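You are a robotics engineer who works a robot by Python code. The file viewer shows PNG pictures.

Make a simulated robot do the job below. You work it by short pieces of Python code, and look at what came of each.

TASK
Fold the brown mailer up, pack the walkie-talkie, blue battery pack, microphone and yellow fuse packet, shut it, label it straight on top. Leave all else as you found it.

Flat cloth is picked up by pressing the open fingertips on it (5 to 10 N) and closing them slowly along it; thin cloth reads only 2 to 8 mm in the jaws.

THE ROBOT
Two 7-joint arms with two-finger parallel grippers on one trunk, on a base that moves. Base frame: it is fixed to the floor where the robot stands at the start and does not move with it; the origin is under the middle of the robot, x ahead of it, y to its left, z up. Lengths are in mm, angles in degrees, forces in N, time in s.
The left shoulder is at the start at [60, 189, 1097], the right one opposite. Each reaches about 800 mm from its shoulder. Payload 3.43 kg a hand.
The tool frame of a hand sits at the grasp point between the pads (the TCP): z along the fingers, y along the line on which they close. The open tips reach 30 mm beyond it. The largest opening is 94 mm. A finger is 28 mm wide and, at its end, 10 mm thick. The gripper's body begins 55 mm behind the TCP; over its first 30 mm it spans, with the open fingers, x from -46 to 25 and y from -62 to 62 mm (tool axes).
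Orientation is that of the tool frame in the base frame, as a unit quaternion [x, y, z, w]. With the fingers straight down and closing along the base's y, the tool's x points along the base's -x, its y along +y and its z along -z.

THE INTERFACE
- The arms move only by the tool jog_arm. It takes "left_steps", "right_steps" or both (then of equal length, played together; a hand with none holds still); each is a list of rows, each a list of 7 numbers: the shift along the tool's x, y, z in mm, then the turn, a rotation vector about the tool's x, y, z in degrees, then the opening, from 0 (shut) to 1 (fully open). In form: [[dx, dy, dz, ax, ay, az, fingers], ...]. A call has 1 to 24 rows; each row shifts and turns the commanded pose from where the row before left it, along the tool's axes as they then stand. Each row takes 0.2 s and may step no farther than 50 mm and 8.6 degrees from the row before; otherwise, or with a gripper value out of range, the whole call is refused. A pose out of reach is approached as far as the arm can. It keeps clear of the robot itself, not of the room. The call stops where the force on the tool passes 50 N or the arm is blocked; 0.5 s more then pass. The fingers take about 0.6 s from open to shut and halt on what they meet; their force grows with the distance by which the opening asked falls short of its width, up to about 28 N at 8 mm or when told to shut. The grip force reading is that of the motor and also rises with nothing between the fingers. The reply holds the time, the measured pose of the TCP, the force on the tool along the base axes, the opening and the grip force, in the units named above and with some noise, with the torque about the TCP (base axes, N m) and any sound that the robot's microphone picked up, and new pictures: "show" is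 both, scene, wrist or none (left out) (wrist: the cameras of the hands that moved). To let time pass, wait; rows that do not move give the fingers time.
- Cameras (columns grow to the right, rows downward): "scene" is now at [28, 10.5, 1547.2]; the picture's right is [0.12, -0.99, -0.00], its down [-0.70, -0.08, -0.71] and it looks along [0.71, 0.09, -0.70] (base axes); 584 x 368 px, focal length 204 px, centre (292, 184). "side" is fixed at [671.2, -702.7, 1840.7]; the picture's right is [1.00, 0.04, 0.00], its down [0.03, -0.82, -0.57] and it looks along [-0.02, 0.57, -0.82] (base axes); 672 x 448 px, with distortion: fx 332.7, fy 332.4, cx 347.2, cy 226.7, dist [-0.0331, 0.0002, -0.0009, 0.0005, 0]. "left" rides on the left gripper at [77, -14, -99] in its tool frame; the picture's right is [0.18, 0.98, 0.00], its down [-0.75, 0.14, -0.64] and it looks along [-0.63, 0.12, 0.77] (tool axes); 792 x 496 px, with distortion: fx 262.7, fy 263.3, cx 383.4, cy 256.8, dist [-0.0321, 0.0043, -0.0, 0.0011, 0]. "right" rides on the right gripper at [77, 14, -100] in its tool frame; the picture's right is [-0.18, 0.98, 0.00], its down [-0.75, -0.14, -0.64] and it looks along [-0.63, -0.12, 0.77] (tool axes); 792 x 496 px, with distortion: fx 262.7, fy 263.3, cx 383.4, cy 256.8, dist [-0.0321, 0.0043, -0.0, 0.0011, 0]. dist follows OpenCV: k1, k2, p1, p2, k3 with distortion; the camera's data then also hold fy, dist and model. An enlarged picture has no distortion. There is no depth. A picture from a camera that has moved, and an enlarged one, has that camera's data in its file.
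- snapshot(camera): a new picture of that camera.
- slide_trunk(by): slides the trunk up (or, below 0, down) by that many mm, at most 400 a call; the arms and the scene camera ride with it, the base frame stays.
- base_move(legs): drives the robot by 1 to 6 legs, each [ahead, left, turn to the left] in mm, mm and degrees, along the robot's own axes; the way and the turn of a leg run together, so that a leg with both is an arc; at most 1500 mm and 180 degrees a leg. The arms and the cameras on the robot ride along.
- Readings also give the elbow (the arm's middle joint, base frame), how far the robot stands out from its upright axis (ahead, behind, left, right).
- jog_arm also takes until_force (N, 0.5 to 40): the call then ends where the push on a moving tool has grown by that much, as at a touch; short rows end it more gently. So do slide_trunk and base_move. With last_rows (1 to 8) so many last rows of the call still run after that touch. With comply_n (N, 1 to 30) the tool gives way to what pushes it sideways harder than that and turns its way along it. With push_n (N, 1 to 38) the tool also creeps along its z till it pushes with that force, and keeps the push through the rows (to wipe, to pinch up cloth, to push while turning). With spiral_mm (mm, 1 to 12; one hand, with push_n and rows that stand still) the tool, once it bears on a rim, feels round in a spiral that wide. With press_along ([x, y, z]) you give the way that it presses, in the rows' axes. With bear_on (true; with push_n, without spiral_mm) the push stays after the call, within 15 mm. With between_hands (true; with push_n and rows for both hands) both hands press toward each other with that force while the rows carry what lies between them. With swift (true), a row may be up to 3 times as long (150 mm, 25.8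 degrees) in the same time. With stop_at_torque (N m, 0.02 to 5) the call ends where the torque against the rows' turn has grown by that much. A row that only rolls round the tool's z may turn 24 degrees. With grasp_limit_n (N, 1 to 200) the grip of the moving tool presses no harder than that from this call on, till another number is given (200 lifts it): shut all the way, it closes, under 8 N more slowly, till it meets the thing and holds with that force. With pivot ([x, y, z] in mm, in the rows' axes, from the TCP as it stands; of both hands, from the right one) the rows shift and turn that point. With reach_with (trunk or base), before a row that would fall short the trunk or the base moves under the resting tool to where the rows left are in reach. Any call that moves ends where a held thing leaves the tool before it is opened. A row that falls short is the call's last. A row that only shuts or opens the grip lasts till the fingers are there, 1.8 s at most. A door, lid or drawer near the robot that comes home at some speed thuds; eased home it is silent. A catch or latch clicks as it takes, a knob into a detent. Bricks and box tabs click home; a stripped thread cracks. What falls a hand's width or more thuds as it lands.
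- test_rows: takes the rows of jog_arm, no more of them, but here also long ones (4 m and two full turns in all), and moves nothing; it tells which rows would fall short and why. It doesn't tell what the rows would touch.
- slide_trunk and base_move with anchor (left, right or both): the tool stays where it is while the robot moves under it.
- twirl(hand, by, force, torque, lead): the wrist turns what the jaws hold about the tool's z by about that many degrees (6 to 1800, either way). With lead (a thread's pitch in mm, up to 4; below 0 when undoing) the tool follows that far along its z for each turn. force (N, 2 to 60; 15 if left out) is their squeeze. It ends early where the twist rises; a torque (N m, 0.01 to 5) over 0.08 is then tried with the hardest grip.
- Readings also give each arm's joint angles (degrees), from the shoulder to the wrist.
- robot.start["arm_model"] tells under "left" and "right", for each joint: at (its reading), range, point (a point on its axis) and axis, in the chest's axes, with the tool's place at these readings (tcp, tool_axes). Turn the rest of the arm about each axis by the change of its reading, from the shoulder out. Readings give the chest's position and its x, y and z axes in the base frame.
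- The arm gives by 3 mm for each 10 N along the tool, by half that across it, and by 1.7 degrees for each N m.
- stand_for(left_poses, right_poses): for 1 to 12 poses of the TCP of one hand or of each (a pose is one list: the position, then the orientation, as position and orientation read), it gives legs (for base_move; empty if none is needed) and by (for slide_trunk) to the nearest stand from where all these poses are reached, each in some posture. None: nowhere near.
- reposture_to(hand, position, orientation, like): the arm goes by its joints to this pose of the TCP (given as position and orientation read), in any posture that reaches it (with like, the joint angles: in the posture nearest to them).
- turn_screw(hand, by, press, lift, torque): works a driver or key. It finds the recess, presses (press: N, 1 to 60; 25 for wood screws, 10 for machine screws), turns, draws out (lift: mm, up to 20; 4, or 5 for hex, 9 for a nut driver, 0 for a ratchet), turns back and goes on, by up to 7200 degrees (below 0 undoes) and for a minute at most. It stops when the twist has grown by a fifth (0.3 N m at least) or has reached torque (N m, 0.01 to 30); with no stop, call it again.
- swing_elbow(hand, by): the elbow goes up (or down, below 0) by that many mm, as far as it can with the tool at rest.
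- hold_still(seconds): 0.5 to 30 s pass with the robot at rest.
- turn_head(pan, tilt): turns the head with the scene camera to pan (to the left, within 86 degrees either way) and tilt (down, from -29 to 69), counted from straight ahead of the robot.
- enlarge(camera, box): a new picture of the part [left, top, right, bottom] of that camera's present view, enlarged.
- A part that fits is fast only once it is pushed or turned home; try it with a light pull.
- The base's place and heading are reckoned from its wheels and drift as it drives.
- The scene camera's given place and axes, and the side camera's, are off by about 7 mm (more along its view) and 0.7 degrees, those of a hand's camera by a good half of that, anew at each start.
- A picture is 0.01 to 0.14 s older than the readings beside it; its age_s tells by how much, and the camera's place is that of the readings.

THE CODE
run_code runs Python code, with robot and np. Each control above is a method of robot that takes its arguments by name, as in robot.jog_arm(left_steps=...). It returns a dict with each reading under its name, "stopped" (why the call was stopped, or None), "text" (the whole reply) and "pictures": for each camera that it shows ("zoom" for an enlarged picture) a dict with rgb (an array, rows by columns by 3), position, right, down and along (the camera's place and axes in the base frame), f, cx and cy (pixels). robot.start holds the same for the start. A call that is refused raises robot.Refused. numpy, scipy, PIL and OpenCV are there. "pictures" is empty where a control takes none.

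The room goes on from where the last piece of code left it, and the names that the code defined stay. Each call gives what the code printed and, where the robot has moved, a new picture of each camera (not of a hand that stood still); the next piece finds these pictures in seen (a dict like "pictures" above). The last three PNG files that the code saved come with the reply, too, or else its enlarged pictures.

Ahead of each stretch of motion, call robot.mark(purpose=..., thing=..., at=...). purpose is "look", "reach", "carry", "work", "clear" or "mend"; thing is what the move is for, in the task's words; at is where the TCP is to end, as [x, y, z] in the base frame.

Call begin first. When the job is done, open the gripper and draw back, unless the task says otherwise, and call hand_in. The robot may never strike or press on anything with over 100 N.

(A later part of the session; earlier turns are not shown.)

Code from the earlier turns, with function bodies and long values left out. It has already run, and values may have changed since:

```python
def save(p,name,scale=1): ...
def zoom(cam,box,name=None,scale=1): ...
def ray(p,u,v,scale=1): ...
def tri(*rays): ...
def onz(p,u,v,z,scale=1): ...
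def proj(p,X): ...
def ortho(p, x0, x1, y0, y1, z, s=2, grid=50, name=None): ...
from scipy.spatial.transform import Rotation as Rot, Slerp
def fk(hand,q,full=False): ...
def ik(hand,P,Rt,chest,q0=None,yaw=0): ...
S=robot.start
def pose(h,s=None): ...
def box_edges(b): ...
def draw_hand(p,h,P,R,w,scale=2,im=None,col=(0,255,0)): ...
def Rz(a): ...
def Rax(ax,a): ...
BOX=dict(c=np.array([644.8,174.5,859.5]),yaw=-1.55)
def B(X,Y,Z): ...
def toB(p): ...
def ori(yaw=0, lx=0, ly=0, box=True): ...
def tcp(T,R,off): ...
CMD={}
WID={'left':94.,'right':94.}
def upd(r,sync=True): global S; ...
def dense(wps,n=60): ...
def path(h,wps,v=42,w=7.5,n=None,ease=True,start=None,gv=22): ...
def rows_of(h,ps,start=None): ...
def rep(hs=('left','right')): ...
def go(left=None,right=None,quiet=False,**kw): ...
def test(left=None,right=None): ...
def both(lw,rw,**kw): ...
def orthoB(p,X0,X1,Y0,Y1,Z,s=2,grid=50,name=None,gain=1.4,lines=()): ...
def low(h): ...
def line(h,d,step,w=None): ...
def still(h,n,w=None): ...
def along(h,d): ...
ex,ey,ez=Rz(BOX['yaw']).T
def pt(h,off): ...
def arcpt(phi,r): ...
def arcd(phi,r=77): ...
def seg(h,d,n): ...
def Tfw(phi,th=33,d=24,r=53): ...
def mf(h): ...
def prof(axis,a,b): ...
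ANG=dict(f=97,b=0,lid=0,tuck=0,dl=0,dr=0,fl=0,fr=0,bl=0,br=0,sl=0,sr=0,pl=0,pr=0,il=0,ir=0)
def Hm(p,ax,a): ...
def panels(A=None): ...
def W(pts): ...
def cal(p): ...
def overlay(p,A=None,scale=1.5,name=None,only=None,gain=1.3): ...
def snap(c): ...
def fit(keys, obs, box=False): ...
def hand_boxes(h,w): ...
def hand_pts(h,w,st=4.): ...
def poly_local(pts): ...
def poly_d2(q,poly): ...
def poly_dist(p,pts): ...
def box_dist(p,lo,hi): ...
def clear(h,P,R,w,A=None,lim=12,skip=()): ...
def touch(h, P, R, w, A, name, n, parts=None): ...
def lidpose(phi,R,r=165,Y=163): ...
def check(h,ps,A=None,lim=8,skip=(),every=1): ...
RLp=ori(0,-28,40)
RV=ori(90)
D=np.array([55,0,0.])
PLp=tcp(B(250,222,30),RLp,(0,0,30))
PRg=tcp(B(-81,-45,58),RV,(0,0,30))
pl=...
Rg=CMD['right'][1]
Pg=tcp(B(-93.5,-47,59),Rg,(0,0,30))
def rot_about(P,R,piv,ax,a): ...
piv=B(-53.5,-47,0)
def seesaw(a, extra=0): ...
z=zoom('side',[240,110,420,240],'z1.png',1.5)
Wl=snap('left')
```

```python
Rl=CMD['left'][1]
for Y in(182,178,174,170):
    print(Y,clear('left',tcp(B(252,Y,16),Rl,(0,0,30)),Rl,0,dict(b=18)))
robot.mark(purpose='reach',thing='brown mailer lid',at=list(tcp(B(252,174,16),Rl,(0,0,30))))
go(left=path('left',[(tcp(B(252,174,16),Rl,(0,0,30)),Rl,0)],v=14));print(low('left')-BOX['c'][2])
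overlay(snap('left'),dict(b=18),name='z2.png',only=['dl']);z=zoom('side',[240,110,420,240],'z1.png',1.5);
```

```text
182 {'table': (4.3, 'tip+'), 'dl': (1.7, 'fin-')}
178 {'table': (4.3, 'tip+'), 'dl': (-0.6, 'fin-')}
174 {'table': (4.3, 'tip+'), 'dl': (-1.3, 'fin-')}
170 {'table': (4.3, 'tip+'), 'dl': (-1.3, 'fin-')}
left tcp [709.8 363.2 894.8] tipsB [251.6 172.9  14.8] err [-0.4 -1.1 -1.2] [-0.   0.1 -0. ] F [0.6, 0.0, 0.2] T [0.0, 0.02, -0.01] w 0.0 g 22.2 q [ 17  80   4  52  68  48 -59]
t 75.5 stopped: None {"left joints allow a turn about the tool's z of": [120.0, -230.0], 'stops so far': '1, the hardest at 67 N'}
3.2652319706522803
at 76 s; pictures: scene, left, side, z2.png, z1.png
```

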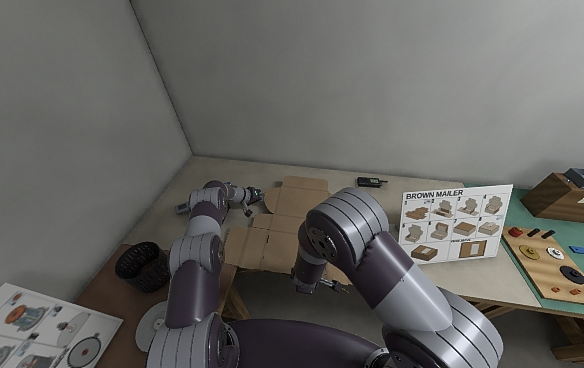

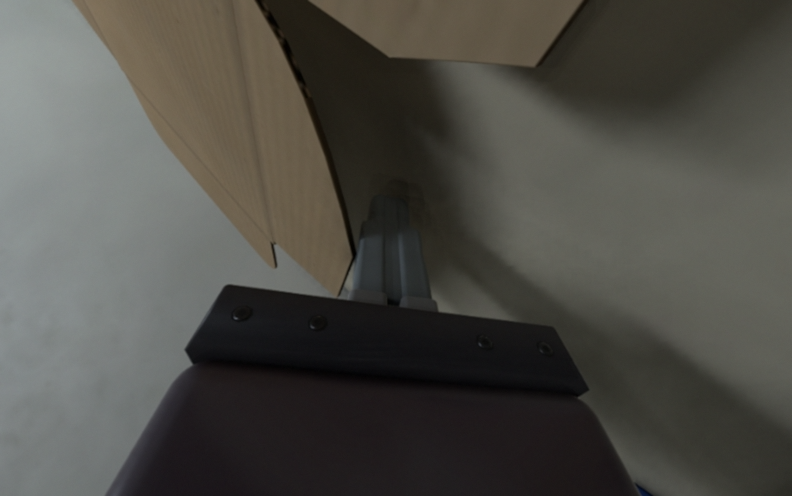

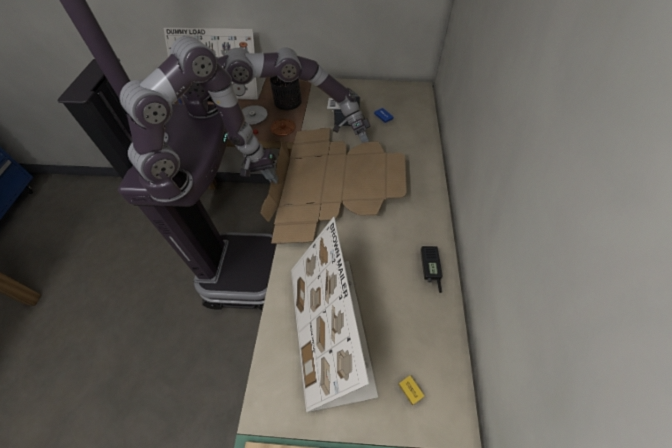

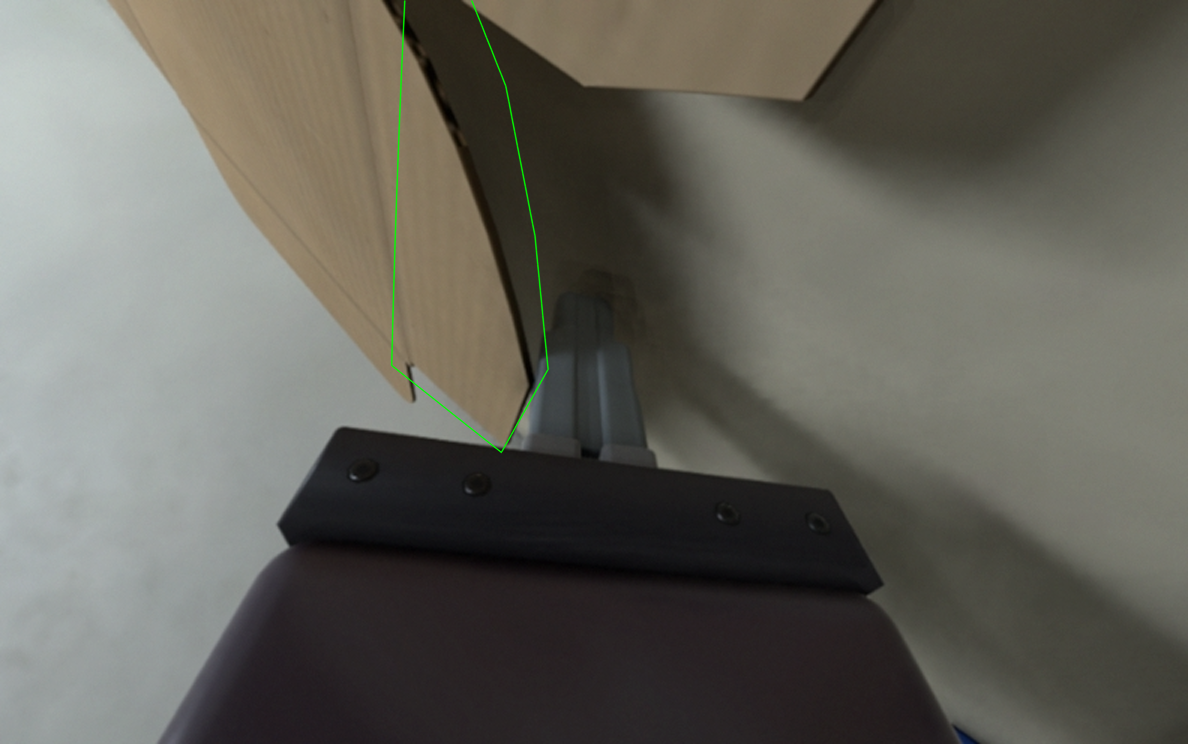

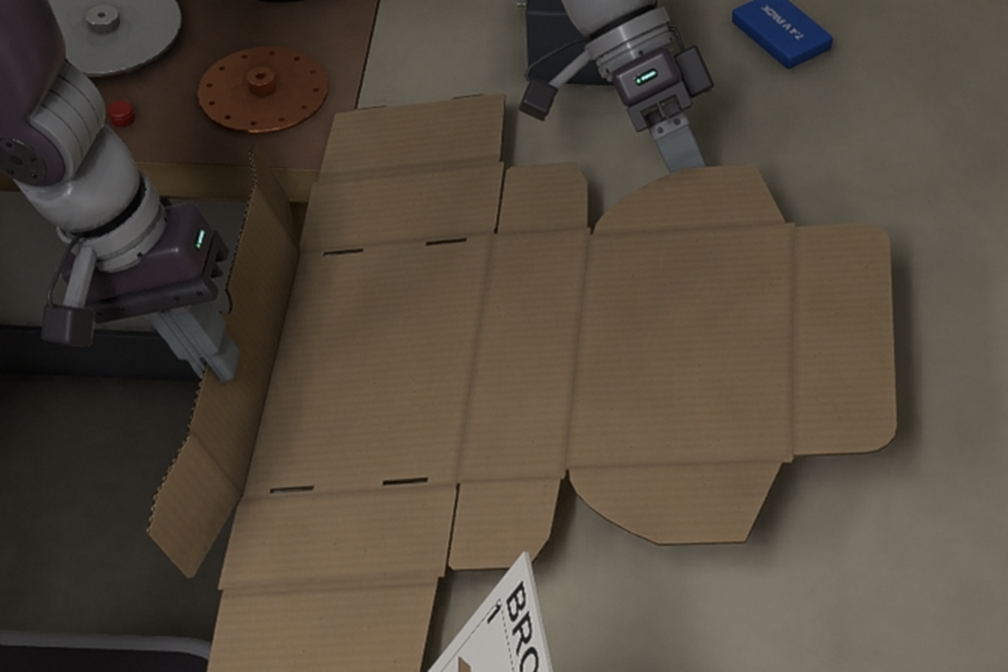

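```python
def simq(h,ps,show=6):
    q=np.array(S[h+'_joint angles'],float);ch=np.array(S['chest position']);out=[]
    for P,R,w in ps:
        q,e=ik(h,P,R,ch,q,yaw=S['robot x, y, heading'][2]);out.append(np.r_[q,e])
    out=np.array(out)
    for i in np.unique(np.linspace(0,len(ps)-1,show).round().astype(int)): print('   ',i,out[i].round().astype(int))
    print('    max step',np.abs(np.diff(out[:,:7],axis=0)).max(0) if len(out)>1 else '','max err',out[:,7].max().round(1))
    return out
WID['right']=2.8
P,R=CMD['right'];RH=ori(90,0,-22)
wps=[(P+[0,0,3],R,30),(tcp(B(-97,-42,96),ori(90,-16,-10),(0,0,30)),ori(90,-16,-10),40),(tcp(B(-45,-20,98),ori(90,-7,-20),(0,0,30)),ori(90,-7,-20),40),(tcp(B(-5,0,55),RH,(0,0,30)),RH,40),(tcp(B(0,5,28),RH,(0,0,30)),RH,40)]
ps=path('right',wps,v=24,w=4,gv=16)
simq('right',ps,12);check('right',ps[3:],dict(f=74));test(right=ps)
```

```text
0 [ -46   20   38  117   59  -16 -102    0]
    1 [ -46   20   38  117   59  -16 -102    0]
    2 [ -45   18   39  118   57  -15 -101    0]
    4 [-40   2  50 114  48  -6 -96   0]
    5 [-36   7  42 118  -2  -5 -49   0]
    6 [-32  23  19 128 -33  -9 -22   0]
    7 [-29  32   5 132 -58 -11   0   0]
    8 [-26  37  -2 131 -80 -14  20   0]
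    9 [-24  43  -5 127 -93 -16  31   0]
    11 [ -22   53   -8  117 -112  -22   49    0]
    12 [ -23   56   -7  114 -109  -21   46    0]
    13 [ -23   58   -7  113 -108  -21   45    0]
    max step [ 3.9 15.6 22.4 10.1 50.3  4.7 47.3] max err 0.0
right 11 rows; near: {}
every row is in reach
at 76 s; pictures: scene, side
```

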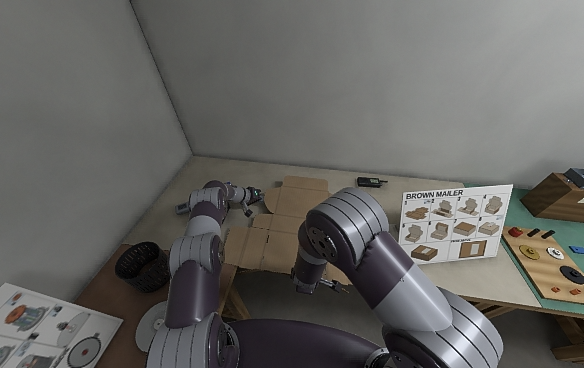

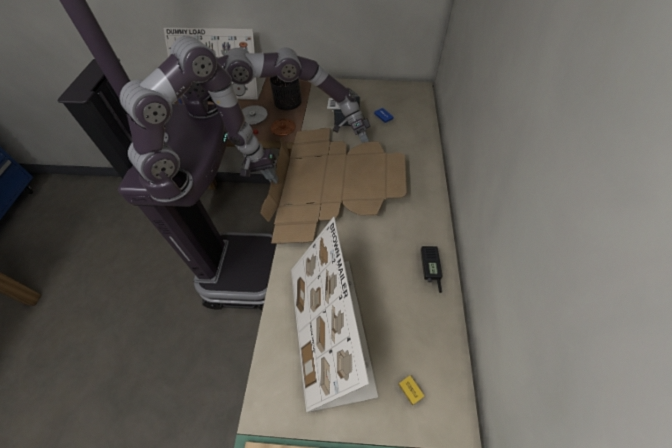

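```python
robot.mark(purpose='reach',thing='brown mailer',at=list(wps[-1][0]))
go(right=ps,grasp_limit_n=200);rep(['left'])
overlay(snap('left'),dict(b=18),name='z2.png',only=['dl']);z=zoom('side',[240,110,420,240],'z1.png',1.5);
```

```text
right tcp [469.2 172.4 916.3] tipsB [ 1.9  3.8 28.7] err [ 2.  -1.2  0.7] [-0.2  0.3  0.2] F [-0.9, 0.4, 0.1] T [0.0, -0.01, 0.01] w 39.8 g 0.0 q [ -22   21   65   63   44   29 -105]
t 79.4 stopped: None {"right joints allow a turn about the tool's z of": [300.0, -80.0], 'stops so far': '1, the hardest at 67 N'}
left tcp [710.3 363.5 894.3] tipsB [252.  173.2  14.3] err [ 0.1 -0.8 -1.7] [-0.   0.1 -0. ] F [0.5, -0.2, -0.6] T [0.0, 0.01, -0.01] w 0.0 g 22.1 q [ 17  80   4  52  68  48 -59]
t 79.4 stopped: None {"right joints allow a turn about the tool's z of": [300.0, -80.0], 'stops so far': '1, the hardest at 67 N'}
at 79 s; pictures: scene, right, side, z2.png, z1.png
```

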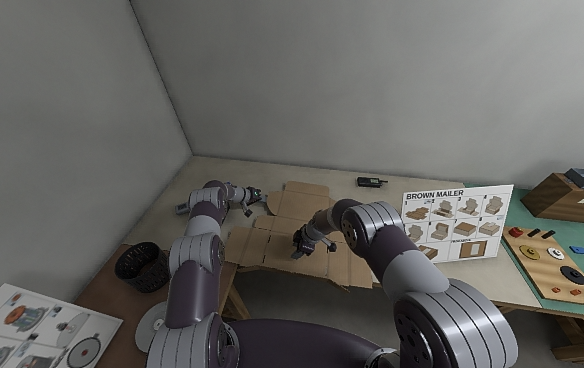

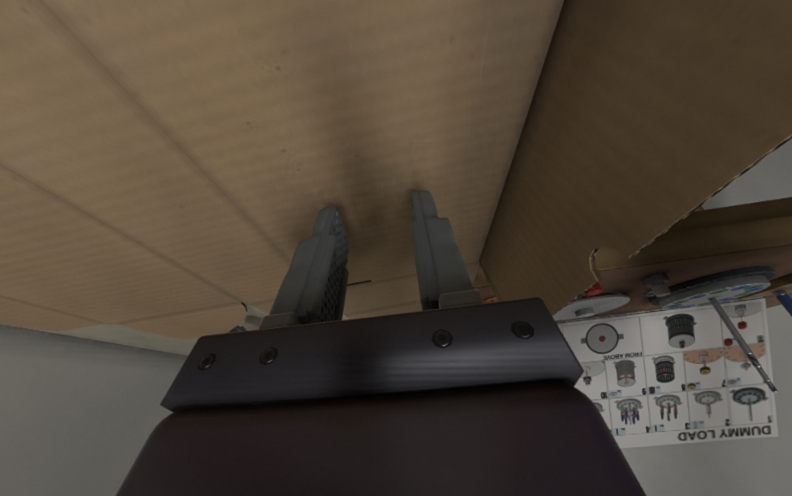

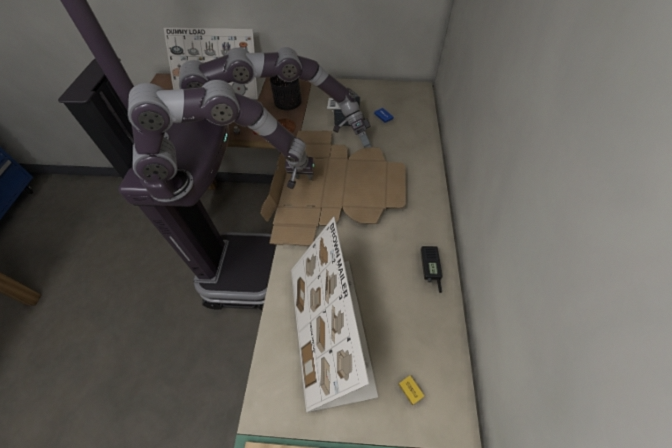

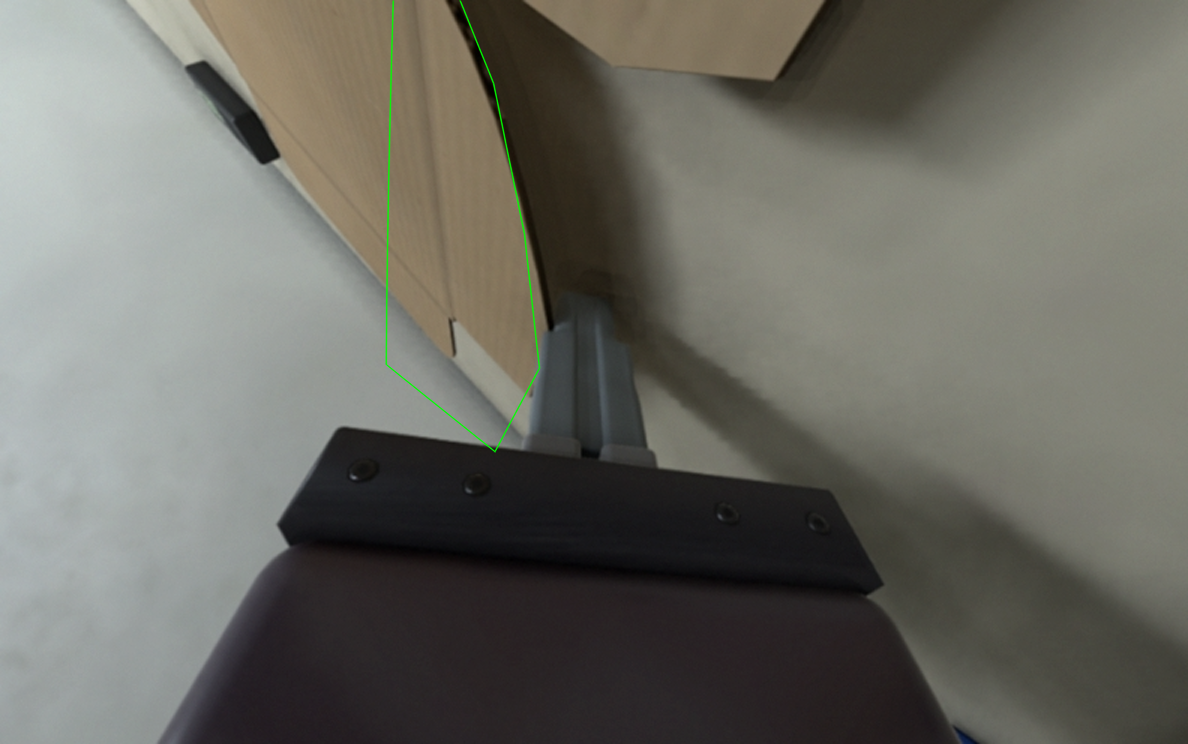

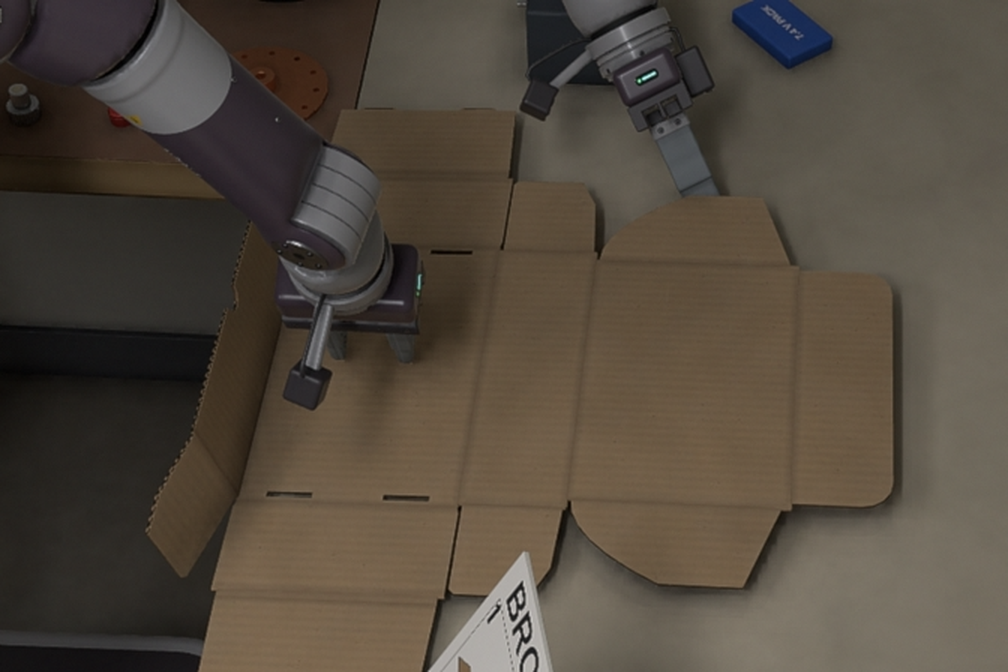

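```python
Wl=snap('left');P,R=pose('left')
pts=[]
for a,b in[((685,197),(551,328)),((763,198),(531,397)),((798,266),(453,319))]:
    x,e=tri(ray(cal(z),*a,1.5),ray(Wl,*b,1.5));print(toB(x),e,'tool',R.T@(x-P));pts.append(R.T@(x-P))
for a in[(237,499),(461,507),(503,251),(793,509)]: print(toB(onz(cal(z),*a,BOX['c'][2]+8,1.5)))
zoom('left',[320,160,460,290],'z1.png',1.3);
```

```text
[232.5 177.1  32.4] [0.3, 0.3] tool [ 9.5 -8.7  6.3]
[295.2 176.5  35.4] [0.5, 0.5] tool [-46.6 -11.2  34.3]
[323.6 107.3  28.9] [0.7, 0.7] tool [-48.2 -60.   91.2]
[ -79.8 -134.8    8. ]
[  82.8 -131.5    8. ]
[ 88.  131.5   8. ]
[ 321.8 -117.7    8. ]
at 79 s; pictures: z1.png
```

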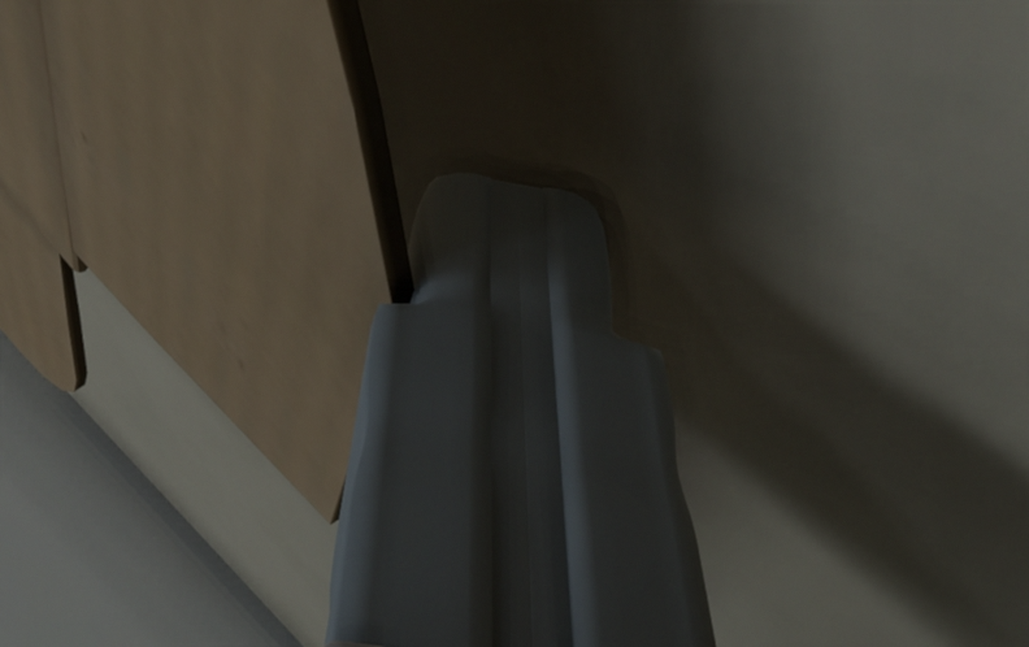

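```python
def press(h,F,n=4):
    r=go(**{h:still(h,n)},push_n=F,press_along=along(h,[0,0,-1]),bear_on=True)
    CMD[h]=(CMD[h][0]-[0,0,0.38*S[h+'_contact_force'][2]],CMD[h][1]);return r
robot.mark(purpose='work',thing='brown mailer back wall',at=list(CMD['right'][0]-[0,0,20]))
print(low('right')-BOX['c'][2])
go(right=line('right',[0,0,-(low('right')-BOX['c'][2]-3.0)],3.5),quiet=True);print(low('right')-BOX['c'][2],S['right_contact_force'])
press('right',22,3);print(low('right')-BOX['c'][2]);rep(['left'])
zoom('left',[320,160,460,290],'z2.png',1.3);z=zoom('side',[240,110,420,240]);overlay(z,dict(b=11),name='z1.png');
```

```text
23.30925536390407
4.278797991651004 [2.3, -1.4, 2.1]
right tcp [467.4 172.5 894.4] tipsB [0.2 3.9 6.8] err [0. 0. 0.] [0. 0. 0.] F [-4.5, -1.9, 22.6] T [-0.1, 0.13, -0.01] w 39.5 g 0.1 q [ -23   24   67   60   47   28 -108]
t 81.6 stopped: None {'left_mean force': [0.58, 0.74, -1.27], 'right_mean force': [-1.21, -2.3, 13.65], 'right_still pressing with': 22, "right joints allow a turn about the tool's z of": [310.0, -80.0], 'stops so far': '1, the hardest at 67 N'}
1.5058146944402324
left tcp [709.8 364.  896.6] tipsB [251.6 173.8  16.6] err [-0.4 -0.3  0.6] [ 0.1 -0.1  0.1] F [0.7, 0.3, -0.7] T [0.02, -0.03, 0.05] w 0.0 g 21.8 q [ 17  80   4  52  68  48 -59]
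t 81.6 stopped: None {'left_mean force': [0.58, 0.74, -1.27], 'right_mean force': [-1.21, -2.3, 13.65], 'right_still pressing with': 22, "right joints allow a turn about the tool's z of": [310.0, -80.0], 'stops so far': '1, the hardest at 67 N'}
at 82 s; pictures: scene, right, side, z2.png, z1.png
```

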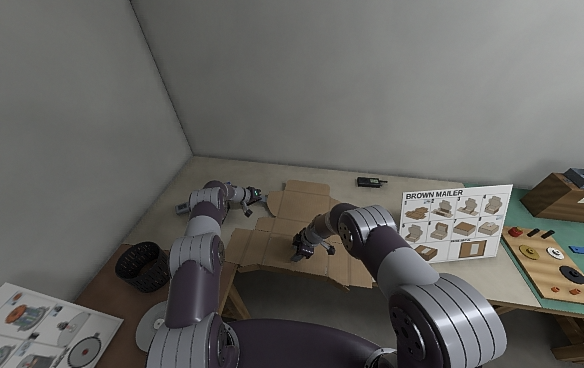

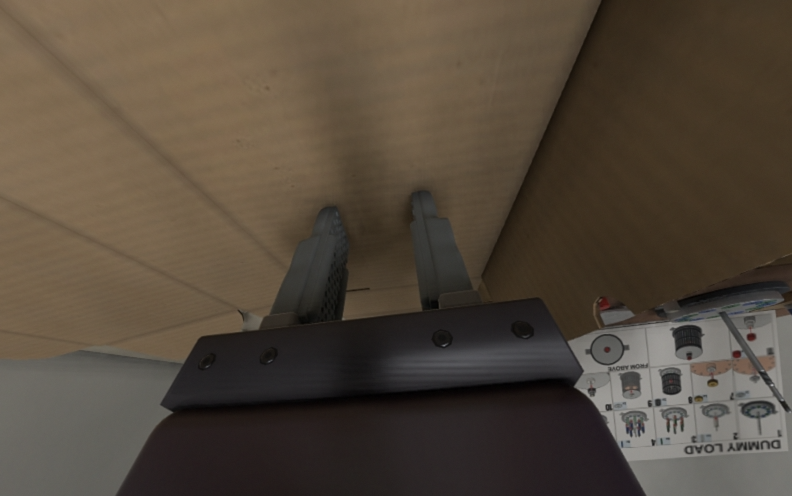

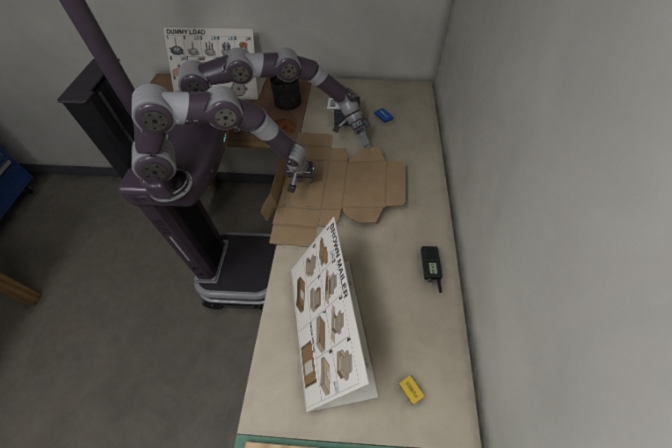

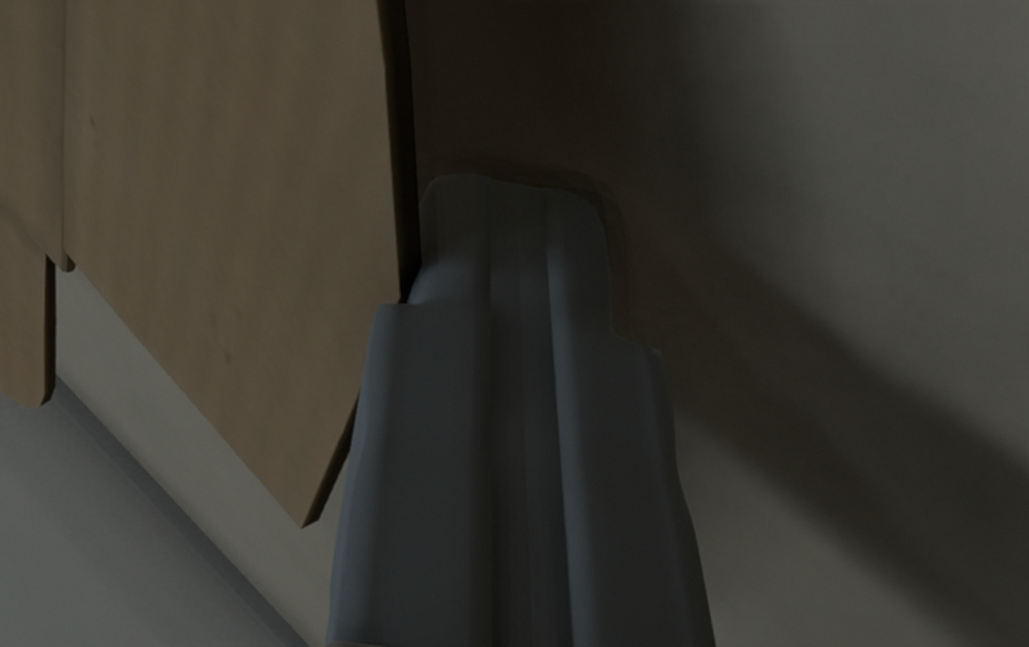

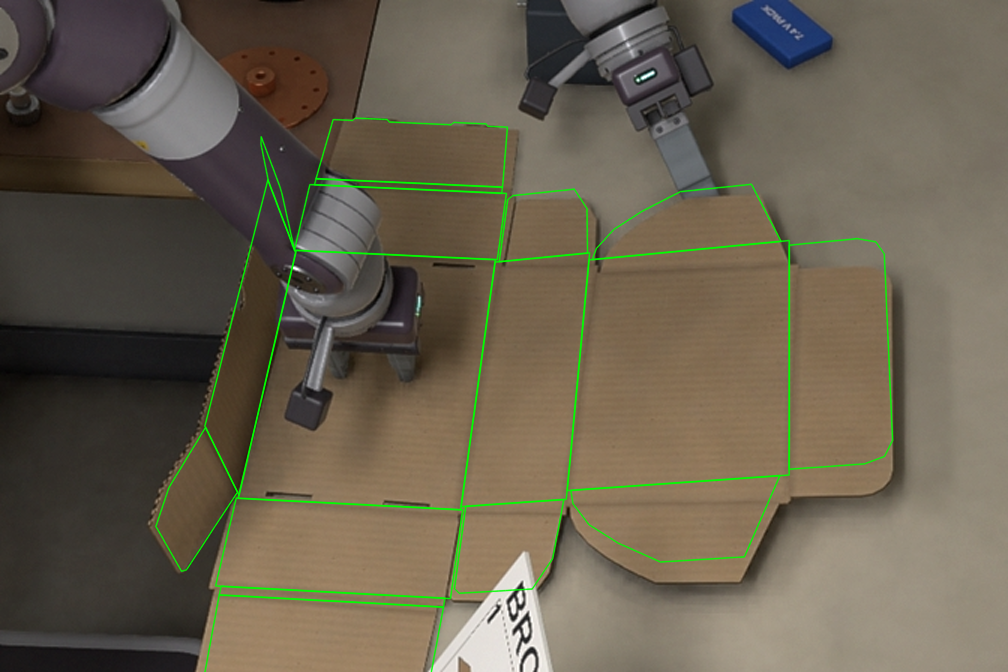

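```python
ANG.update(b=8,dl=8)
a,nb=fit(['b','dl','f'],[(z,1.5,'sr',2,(447,601)),(z,1.5,'sr',3,(211,587)),(z,1.5,'il',2,(517,130)),(z,1.5,'dl',4,(683,197)),(z,1.5,'dl',5,(760,194)),(z,1.5,'lid',2,(798,265)),(z,1.5,'lid',3,(790,503)),(z,1.5,'dr',4,(656,582)),(z,1.5,'dr',5,(741,581)),(z,1.5,'fr',3,(149,522))],box=True)
ANG.update(a);BOX.update(nb);ex,ey,ez=Rz(BOX['yaw']).T;print(BOX)
overlay(z,name='z1.png');overlay(snap('left'),name='z2.png')
print(pt('left',(0,0,30)),clear('left',*pose('left'),0))
```

```text
{'b': np.float64(6.5), 'dl': np.float64(12.6), 'f': np.float64(81.0)} [ 1.6 -2.  -1.4] res [-1.6  1.  -0.3 -1.4 -0.4  0.1  3.6 -0.7 -0.6  0.3 -1.7  1.4 -1.  -0.9  1.1 -1.4  0.3 -0.3  0.8  2.2]
{'c': array([469. , 177.8, 859.8]), 'yaw': np.float64(-2.9243718065103272)}
[245.7 181.6  16.6] {'dl': (-1.2, 'tip-'), 'table': (4.8, 'tip+')}
at 82 s; pictures: z1.png, z2.png
```

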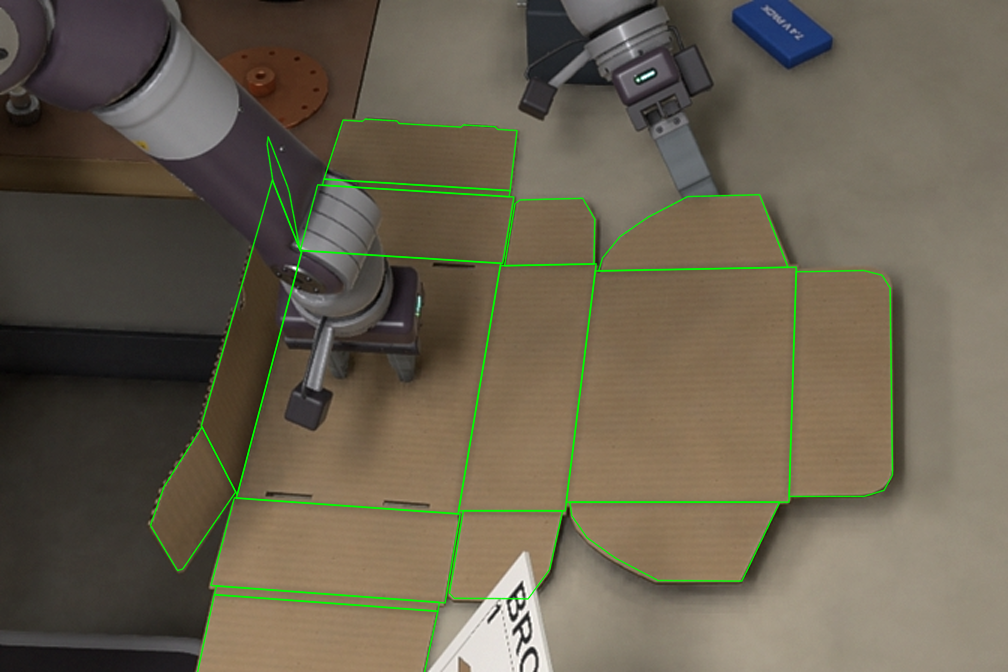

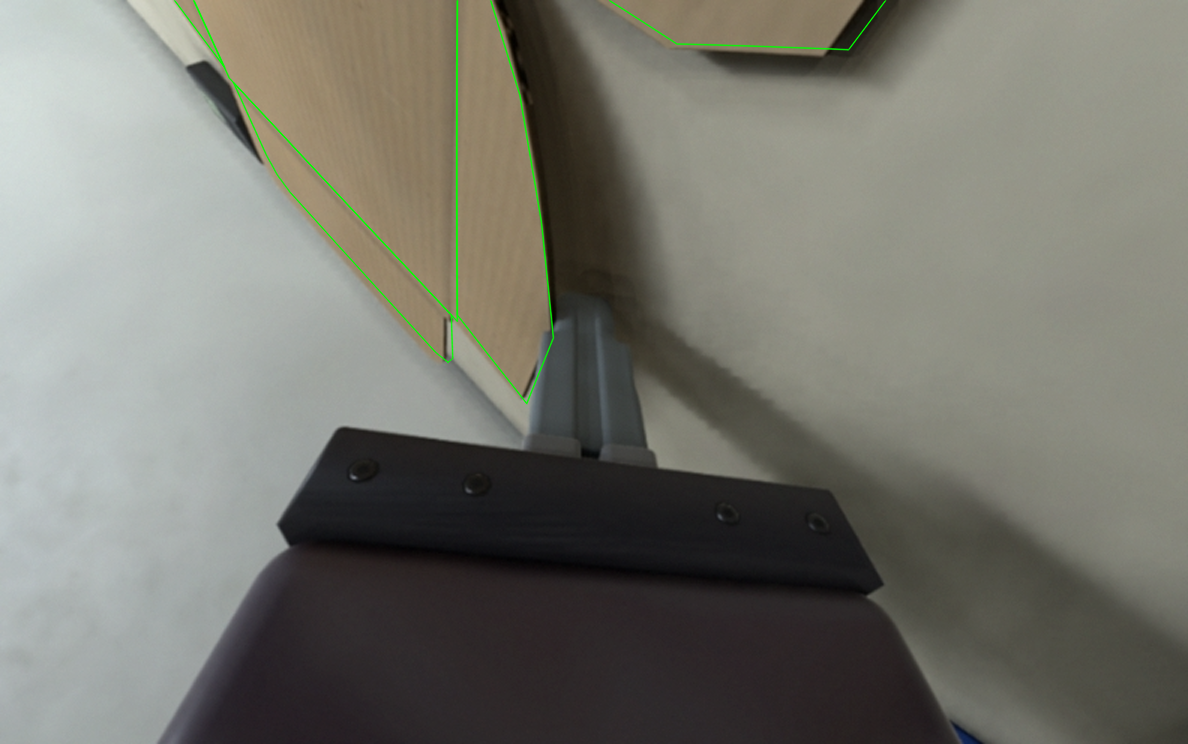

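```python
P,R=CMD['left']
robot.mark(purpose='work',thing='brown mailer back wall',at=list(P+ex*-25+ey*-38+ez*100))
ps=[(P+ex*dx+ey*dy+ez*dz,R,0) for dx,dy,dz in[(0,-1.5,4),(0,-4,13),(-1,-9,28),(-2,-16,43),(-4,-25,57),(-6,-34,69),(-10,-38,82),(-15,-40,94),(-15,-40,94),(-15,-40,94)]]
go(left=ps);print(mf('left'),pt('left',(0,0,30)))
z=zoom('side',[240,100,420,230]);overlay(z,dict(b=28,dl=40),name='z1.png');overlay(snap('left'),dict(b=28,dl=40),name='z2.png');
```

```text
left tcp [695.  323.1 990.5] tipsB [233.  140.  110.5] err [ 1.8 -2.   0.5] [-0.  -0.1  0.1] F [0.1, 0.3, -0.1] T [0.0, 0.02, 0.02] w 0.0 g 21.8 q [ 13  60   9  69  71  45 -59]
t 83.7 stopped: None {'left_mean force': [-0.75, 0.55, 0.36], 'right_mean force': [-4.29, -1.41, 21.7], 'right_still pressing with': 22, "left joints allow a turn about the tool's z of": [120.0, -230.0], 'stops so far': '1, the hardest at 67 N'}
[-0.75, 0.55, 0.36] [233.  140.  110.5]
at 84 s; pictures: scene, left, side, z1.png, z2.png
```

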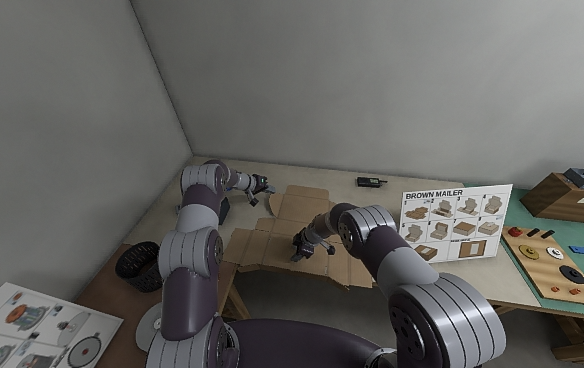

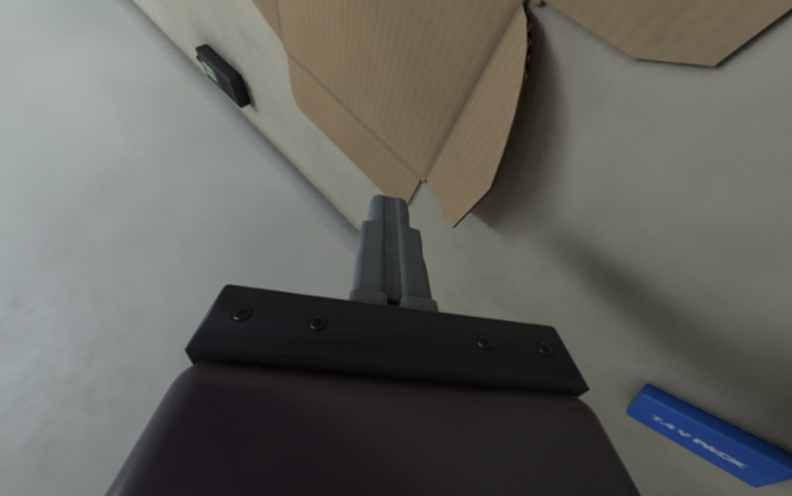

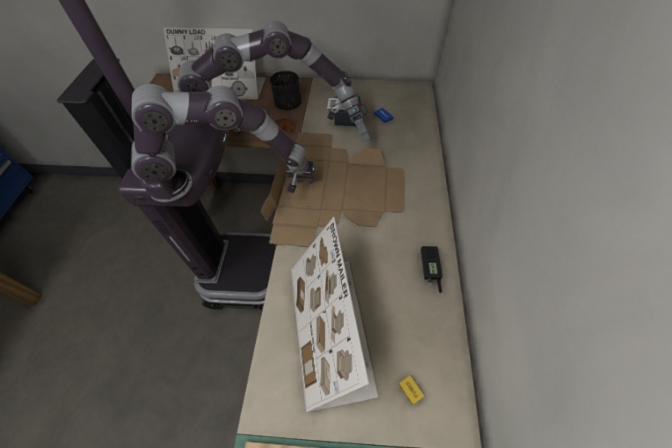

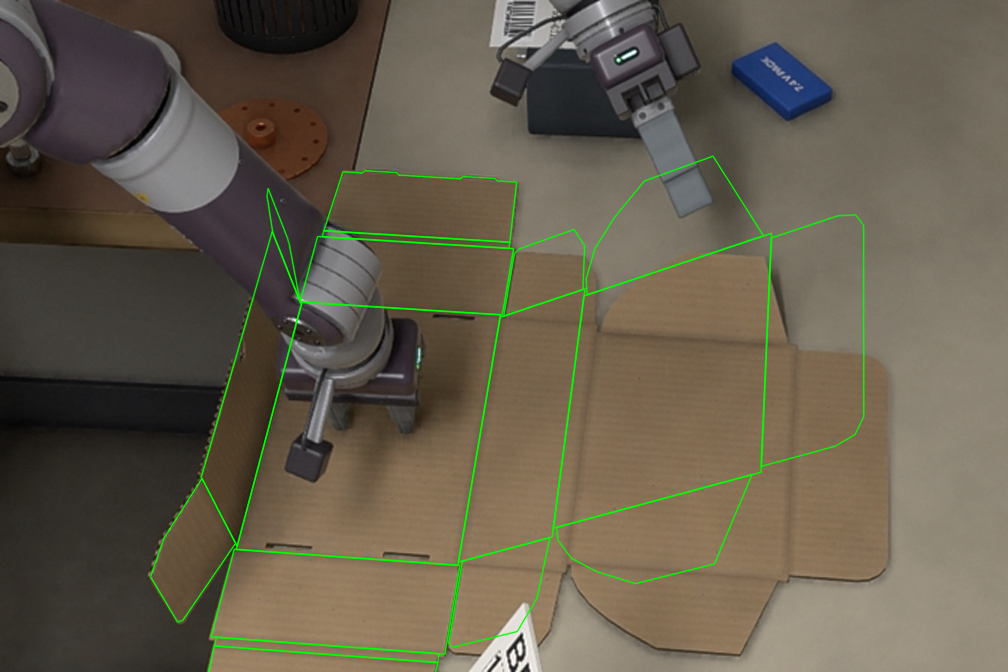

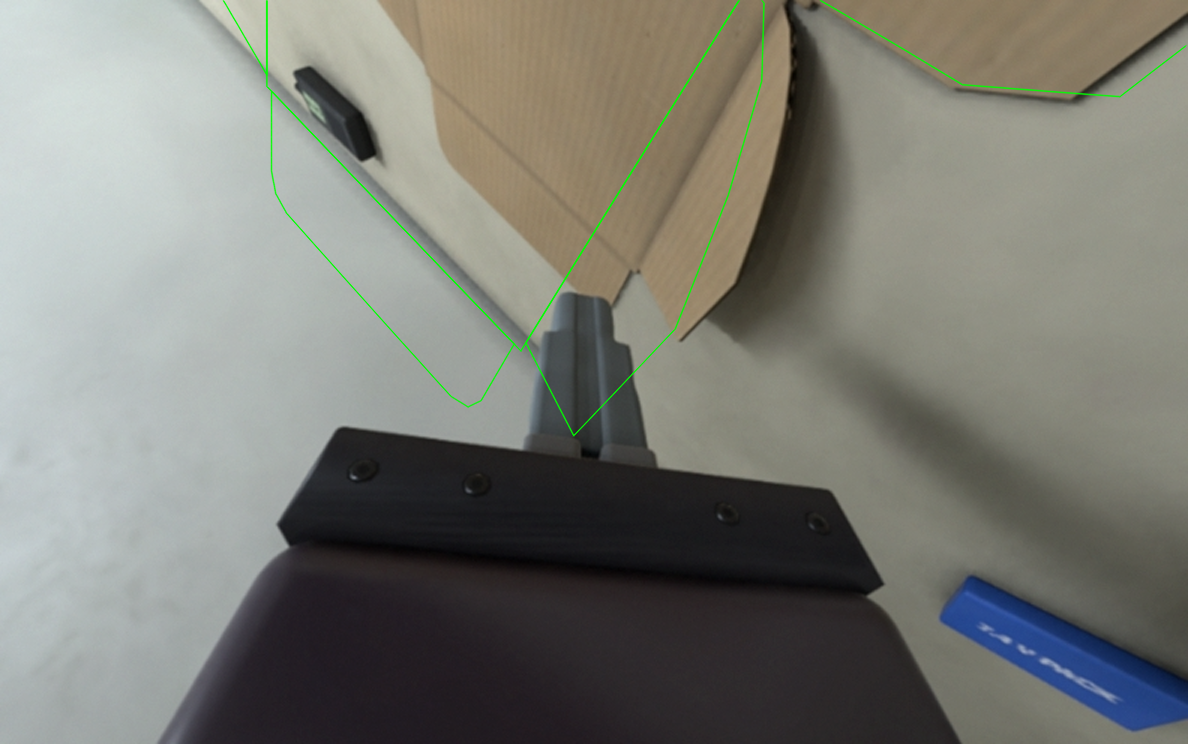

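```python
Wl=snap('left');ANG.update(b=0,dl=35)
a,nb=fit(['dl'],[(z,1.5,'dl',5,(766,257)),(z,1.5,'lid',2,(796,346)),(z,1.5,'lid',3,(788,581)),(z,1.5,'dr',5,(741,654)),(Wl,1.5,'dl',5,(680,341)),(Wl,1.5,'dl',4,(738,283))],box=True)
ANG.update(a)
bdir=np.array([-0.48,0.60,0.64]);bdir/=np.linalg.norm(bdir)
def cage(phi,b=None,rc=175,dc=45,dn=0,back=0):
    b=bdir if b is None else np.array(b)/np.linalg.norm(b)
    s,c=np.sin(np.radians(phi)),np.cos(np.radians(phi));u=np.array([c,0,s]);n=np.array([-s,0,c])
    e=b-(b@u)*u;e/=np.linalg.norm(e);beta=np.degrees(np.arctan2(e@n,e[1]))
    C=np.array([81.5,117.7,1.4])+rc*u+dc*e
    y=np.cross(e,u);zt=-b;R=Rz(BOX['yaw'])@np.stack([np.cross(y,zt),y,zt],1)
    return B(*C)-(6+back)*R[:,2]+dn*R[:,1],R,beta
ps=[];As=[]
for phi in range(0,151,10):
    P,R,be=cage(phi);ps.append((P,R,5));As.append(dict(b=phi,dl=be));print(phi,round(be),toB(P),clear('left',P,R,3,As[-1],skip=('dl',)))
print(np.degrees(Rot.from_matrix(CMD['left'][1].T@ps[0][1]).as_rotvec()))
simq('left',ps,16);
```

```text
{'dl': np.float64(33.5)} [ 1.4 -1.7 -0.3] res [-0.9  0.5  0.4 -0.  -0.2 -0.8  0.   0.8  0.3  0.4 -0.4  0.4]
0 47 [253.6 152.1  38.1] {'table': (5.9, 'tip+')}
10 50 [245.  150.3  69.5] {}
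20 52 [231.  149.1  98.4] {}
30 53 [212.2 148.4 123.8] {}
40 53 [189.5 148.3 145.3] {}
50 52 [163.8 148.8 162.2] {}
60 51 [135.9 149.7 174.2] {}
70 48 [107.  151.3 181.2] {}
80 44 [ 78.1 153.6 183. ] {}
90 39 [ 50.5 156.4 180.2] {}
100 31 [ 25.4 159.8 173.5] {}
110 21 [  3.5 163.3 164.1] {}
120 9 [-15.  165.7 153.3] {}
130 -4 [-31.4 166.2 141.4] {}
140 -17 [-47.1 164.4 127.7] {}
150 -28 [-62.5 161.2 110.8] {}
[ 3.2  0.5 -0.5]
    0 [ 13  86   1  45  69  49 -53   0]
    1 [ 13  76   5  53  71  49 -63   0]
    2 [ 13  68   8  61  73  48 -73   0]
    3 [ 14  60  11  68  74  48 -82   0]
    4 [ 15  52  15  75  76  48 -91   0]
    5 [  16   45   18   81   78   48 -101    0]
    6 [  17   38   21   87   79   48 -111    0]
    7 [  19   32   25   92   80   48 -122    0]
    8 [  20   27   29   97   82   48 -135    0]
    9 [  23   23   33  100   83   49 -148    0]
    10 [  25   19   38  102   83   49 -164    0]
    11 [  27    2   66   86   77   51 -171    0]
    12 [  28  -16   94   66   66   54 -171   10]
    13 [  26  -17   94   62   55   54 -171   47]
    14 [  21  -17   94   60   45   51 -171   83]
    15 [  15  -17   94   62   37   44 -171  114]
    max step [ 6.4 18.5 28.2 20.3 11.2  7.1 15.4] max err 113.6
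at 84 s; pictures: none, as the robot has not moved
```

```python
FL=np.diag([-1.,-1,1])
def cage2(phi,**kw):
    P,R,be=cage(phi,**kw);return P,R@FL,be
ps=[];q0=np.array(S['left_joint angles'],float);q0[6]+=180
for phi in range(0,151,10):
    P,R,be=cage2(phi);q0,e=ik('left',P,R,np.array(S['chest position']),q0);print(phi,round(be),clear('left',P,R,3,dict(b=phi,dl=be),lim=25,skip=('dl',)),q0.round(),round(e,1))
# approach: start with the flap at its present angle
P0,R0f,be=cage2(0)
for back in(60,45,30,15,0):
    P,R,_=cage2(0,back=back,dn=0);print(back,clear('left',P,R,34,dict(b=0)),toB(P+30*R[:,2]))
```

```text
0 47 {'lid': (15.9, 'tip-'), 'table': (5.9, 'tip-')} [ 13.  86.   1.  45.  69.  49. 128.] 0.0
10 50 {'lid': (16.2, 'tip+')} [ 13.  77.   5.  53.  71.  49. 117.] 0.0
20 52 {'lid': (17.1, 'tip-')} [ 13.  68.   8.  60.  72.  48. 108.] 0.0
30 53 {'lid': (18.4, 'tip+')} [14. 60. 11. 68. 74. 48. 98.] 0.0
40 53 {'lid': (19.1, 'tip-')} [14. 52. 15. 75. 76. 48. 89.] 0.0
50 52 {'lid': (17.5, 'tip+')} [15. 45. 18. 81. 77. 48. 79.] 0.0
60 51 {'lid': (16.5, 'tip-')} [17. 38. 21. 87. 79. 48. 69.] 0.0
70 48 {'lid': (16.0, 'tip-')} [18. 32. 25. 92. 80. 48. 58.] 0.0
80 44 {'lid': (15.9, 'tip+')} [20. 27. 29. 97. 82. 48. 45.] 0.0
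90 39 {'lid': (16.3, 'tip-')} [ 22.  23.  33. 100.  83.  49.  32.] 0.0
100 31 {'lid': (16.9, 'tip-')} [ 25.  19.  38. 102.  83.  49.  16.] 0.0
110 21 {'lid': (17.5, 'tip+')} [ 27.  16.  43. 103.  83.  50.  -1.] 0.0
120 9 {'lid': (18.0, 'tip-')} [ 29.  14.  48. 102.  83.  50. -19.] 0.0
130 -4 {'lid': (18.0, 'tip+')} [ 31.  11.  55. 101.  83.  50. -39.] 0.0
140 -17 {'lid': (17.7, 'tip+')} [ 32.   9.  61.  99.  84.  50. -57.] 0.0
150 -28 {'lid': (17.1, 'tip+')} [ 34.   7.  68.  96.  84.  50. -75.] 0.0
60 {'dl': (3.1, 'tip-')} [239.2 170.1  57.3]
45 {'dl': (-0.3, 'tip-')} [246.4 161.1  47.7]
30 {'dl': (-0.4, 'tip-')} [253.6 152.1  38.1]
15 {'dl': (-0.3, 'fin-'), 'table': (4.9, 'tip-')} [260.8 143.1  28.5]
0 {'dl': (-0.4, 'fin-'), 'table': (-4.7, 'tip-')} [268.  134.1  18.9]
at 84 s; pictures: none, as the robot has not moved
```

```python
Pc,Rc=CMD['left'];Pa,Ra,_=cage2(0,back=70)
Rm=Ra@FL@Rax([0,0,1],-92)
wps=[((Pc+Pa)/2+[0,14,14],Rm,20),(Pa,Ra,42)]
ps=path('left',wps,v=30,w=15)
check('left',ps,lim=15);simq('left',ps,5)
robot.mark(purpose='mend',thing='brown mailer lid',at=list(cage2(0)[0]))
go(left=ps,swift=True)
overlay(snap('left'),name='z2.png',only=['dl','lid']);
```

```text
left 14 rows; near: {'dl': (13.8, 'tip-', 13)}
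    0 [ 14  60   8  69  71  45 -53   0]
    3 [ 16  64   4  69  69  49 -12   0]
    6 [18 68  0 68 69 51 30  0]
    10 [18 73 -3 66 70 51 87  0]
    13 [ 18  76  -4  65  70  51 119   0]
    max step [ 0.7  1.5  1.6  0.5  0.7  1.1 14.8] max err 0.0
left tcp [697.7 359.3 942.5] tipsB [233.7 175.   63.5] err [-0.9 -1.1 -0.2] [ 0.1 -0.3  0.1] F [0.4, 0.4, 0.2] T [-0.01, -0.02, -0.01] w 42.0 g 0.1 q [ 18  75  -2  66  71  51 118]
t 86.9 stopped: None {'right_still pressing with': 22, "left joints allow a turn about the tool's z of": [300.0, -50.0], 'stops so far': '1, the hardest at 67 N'}
at 87 s; pictures: scene, left, side, z2.png
```

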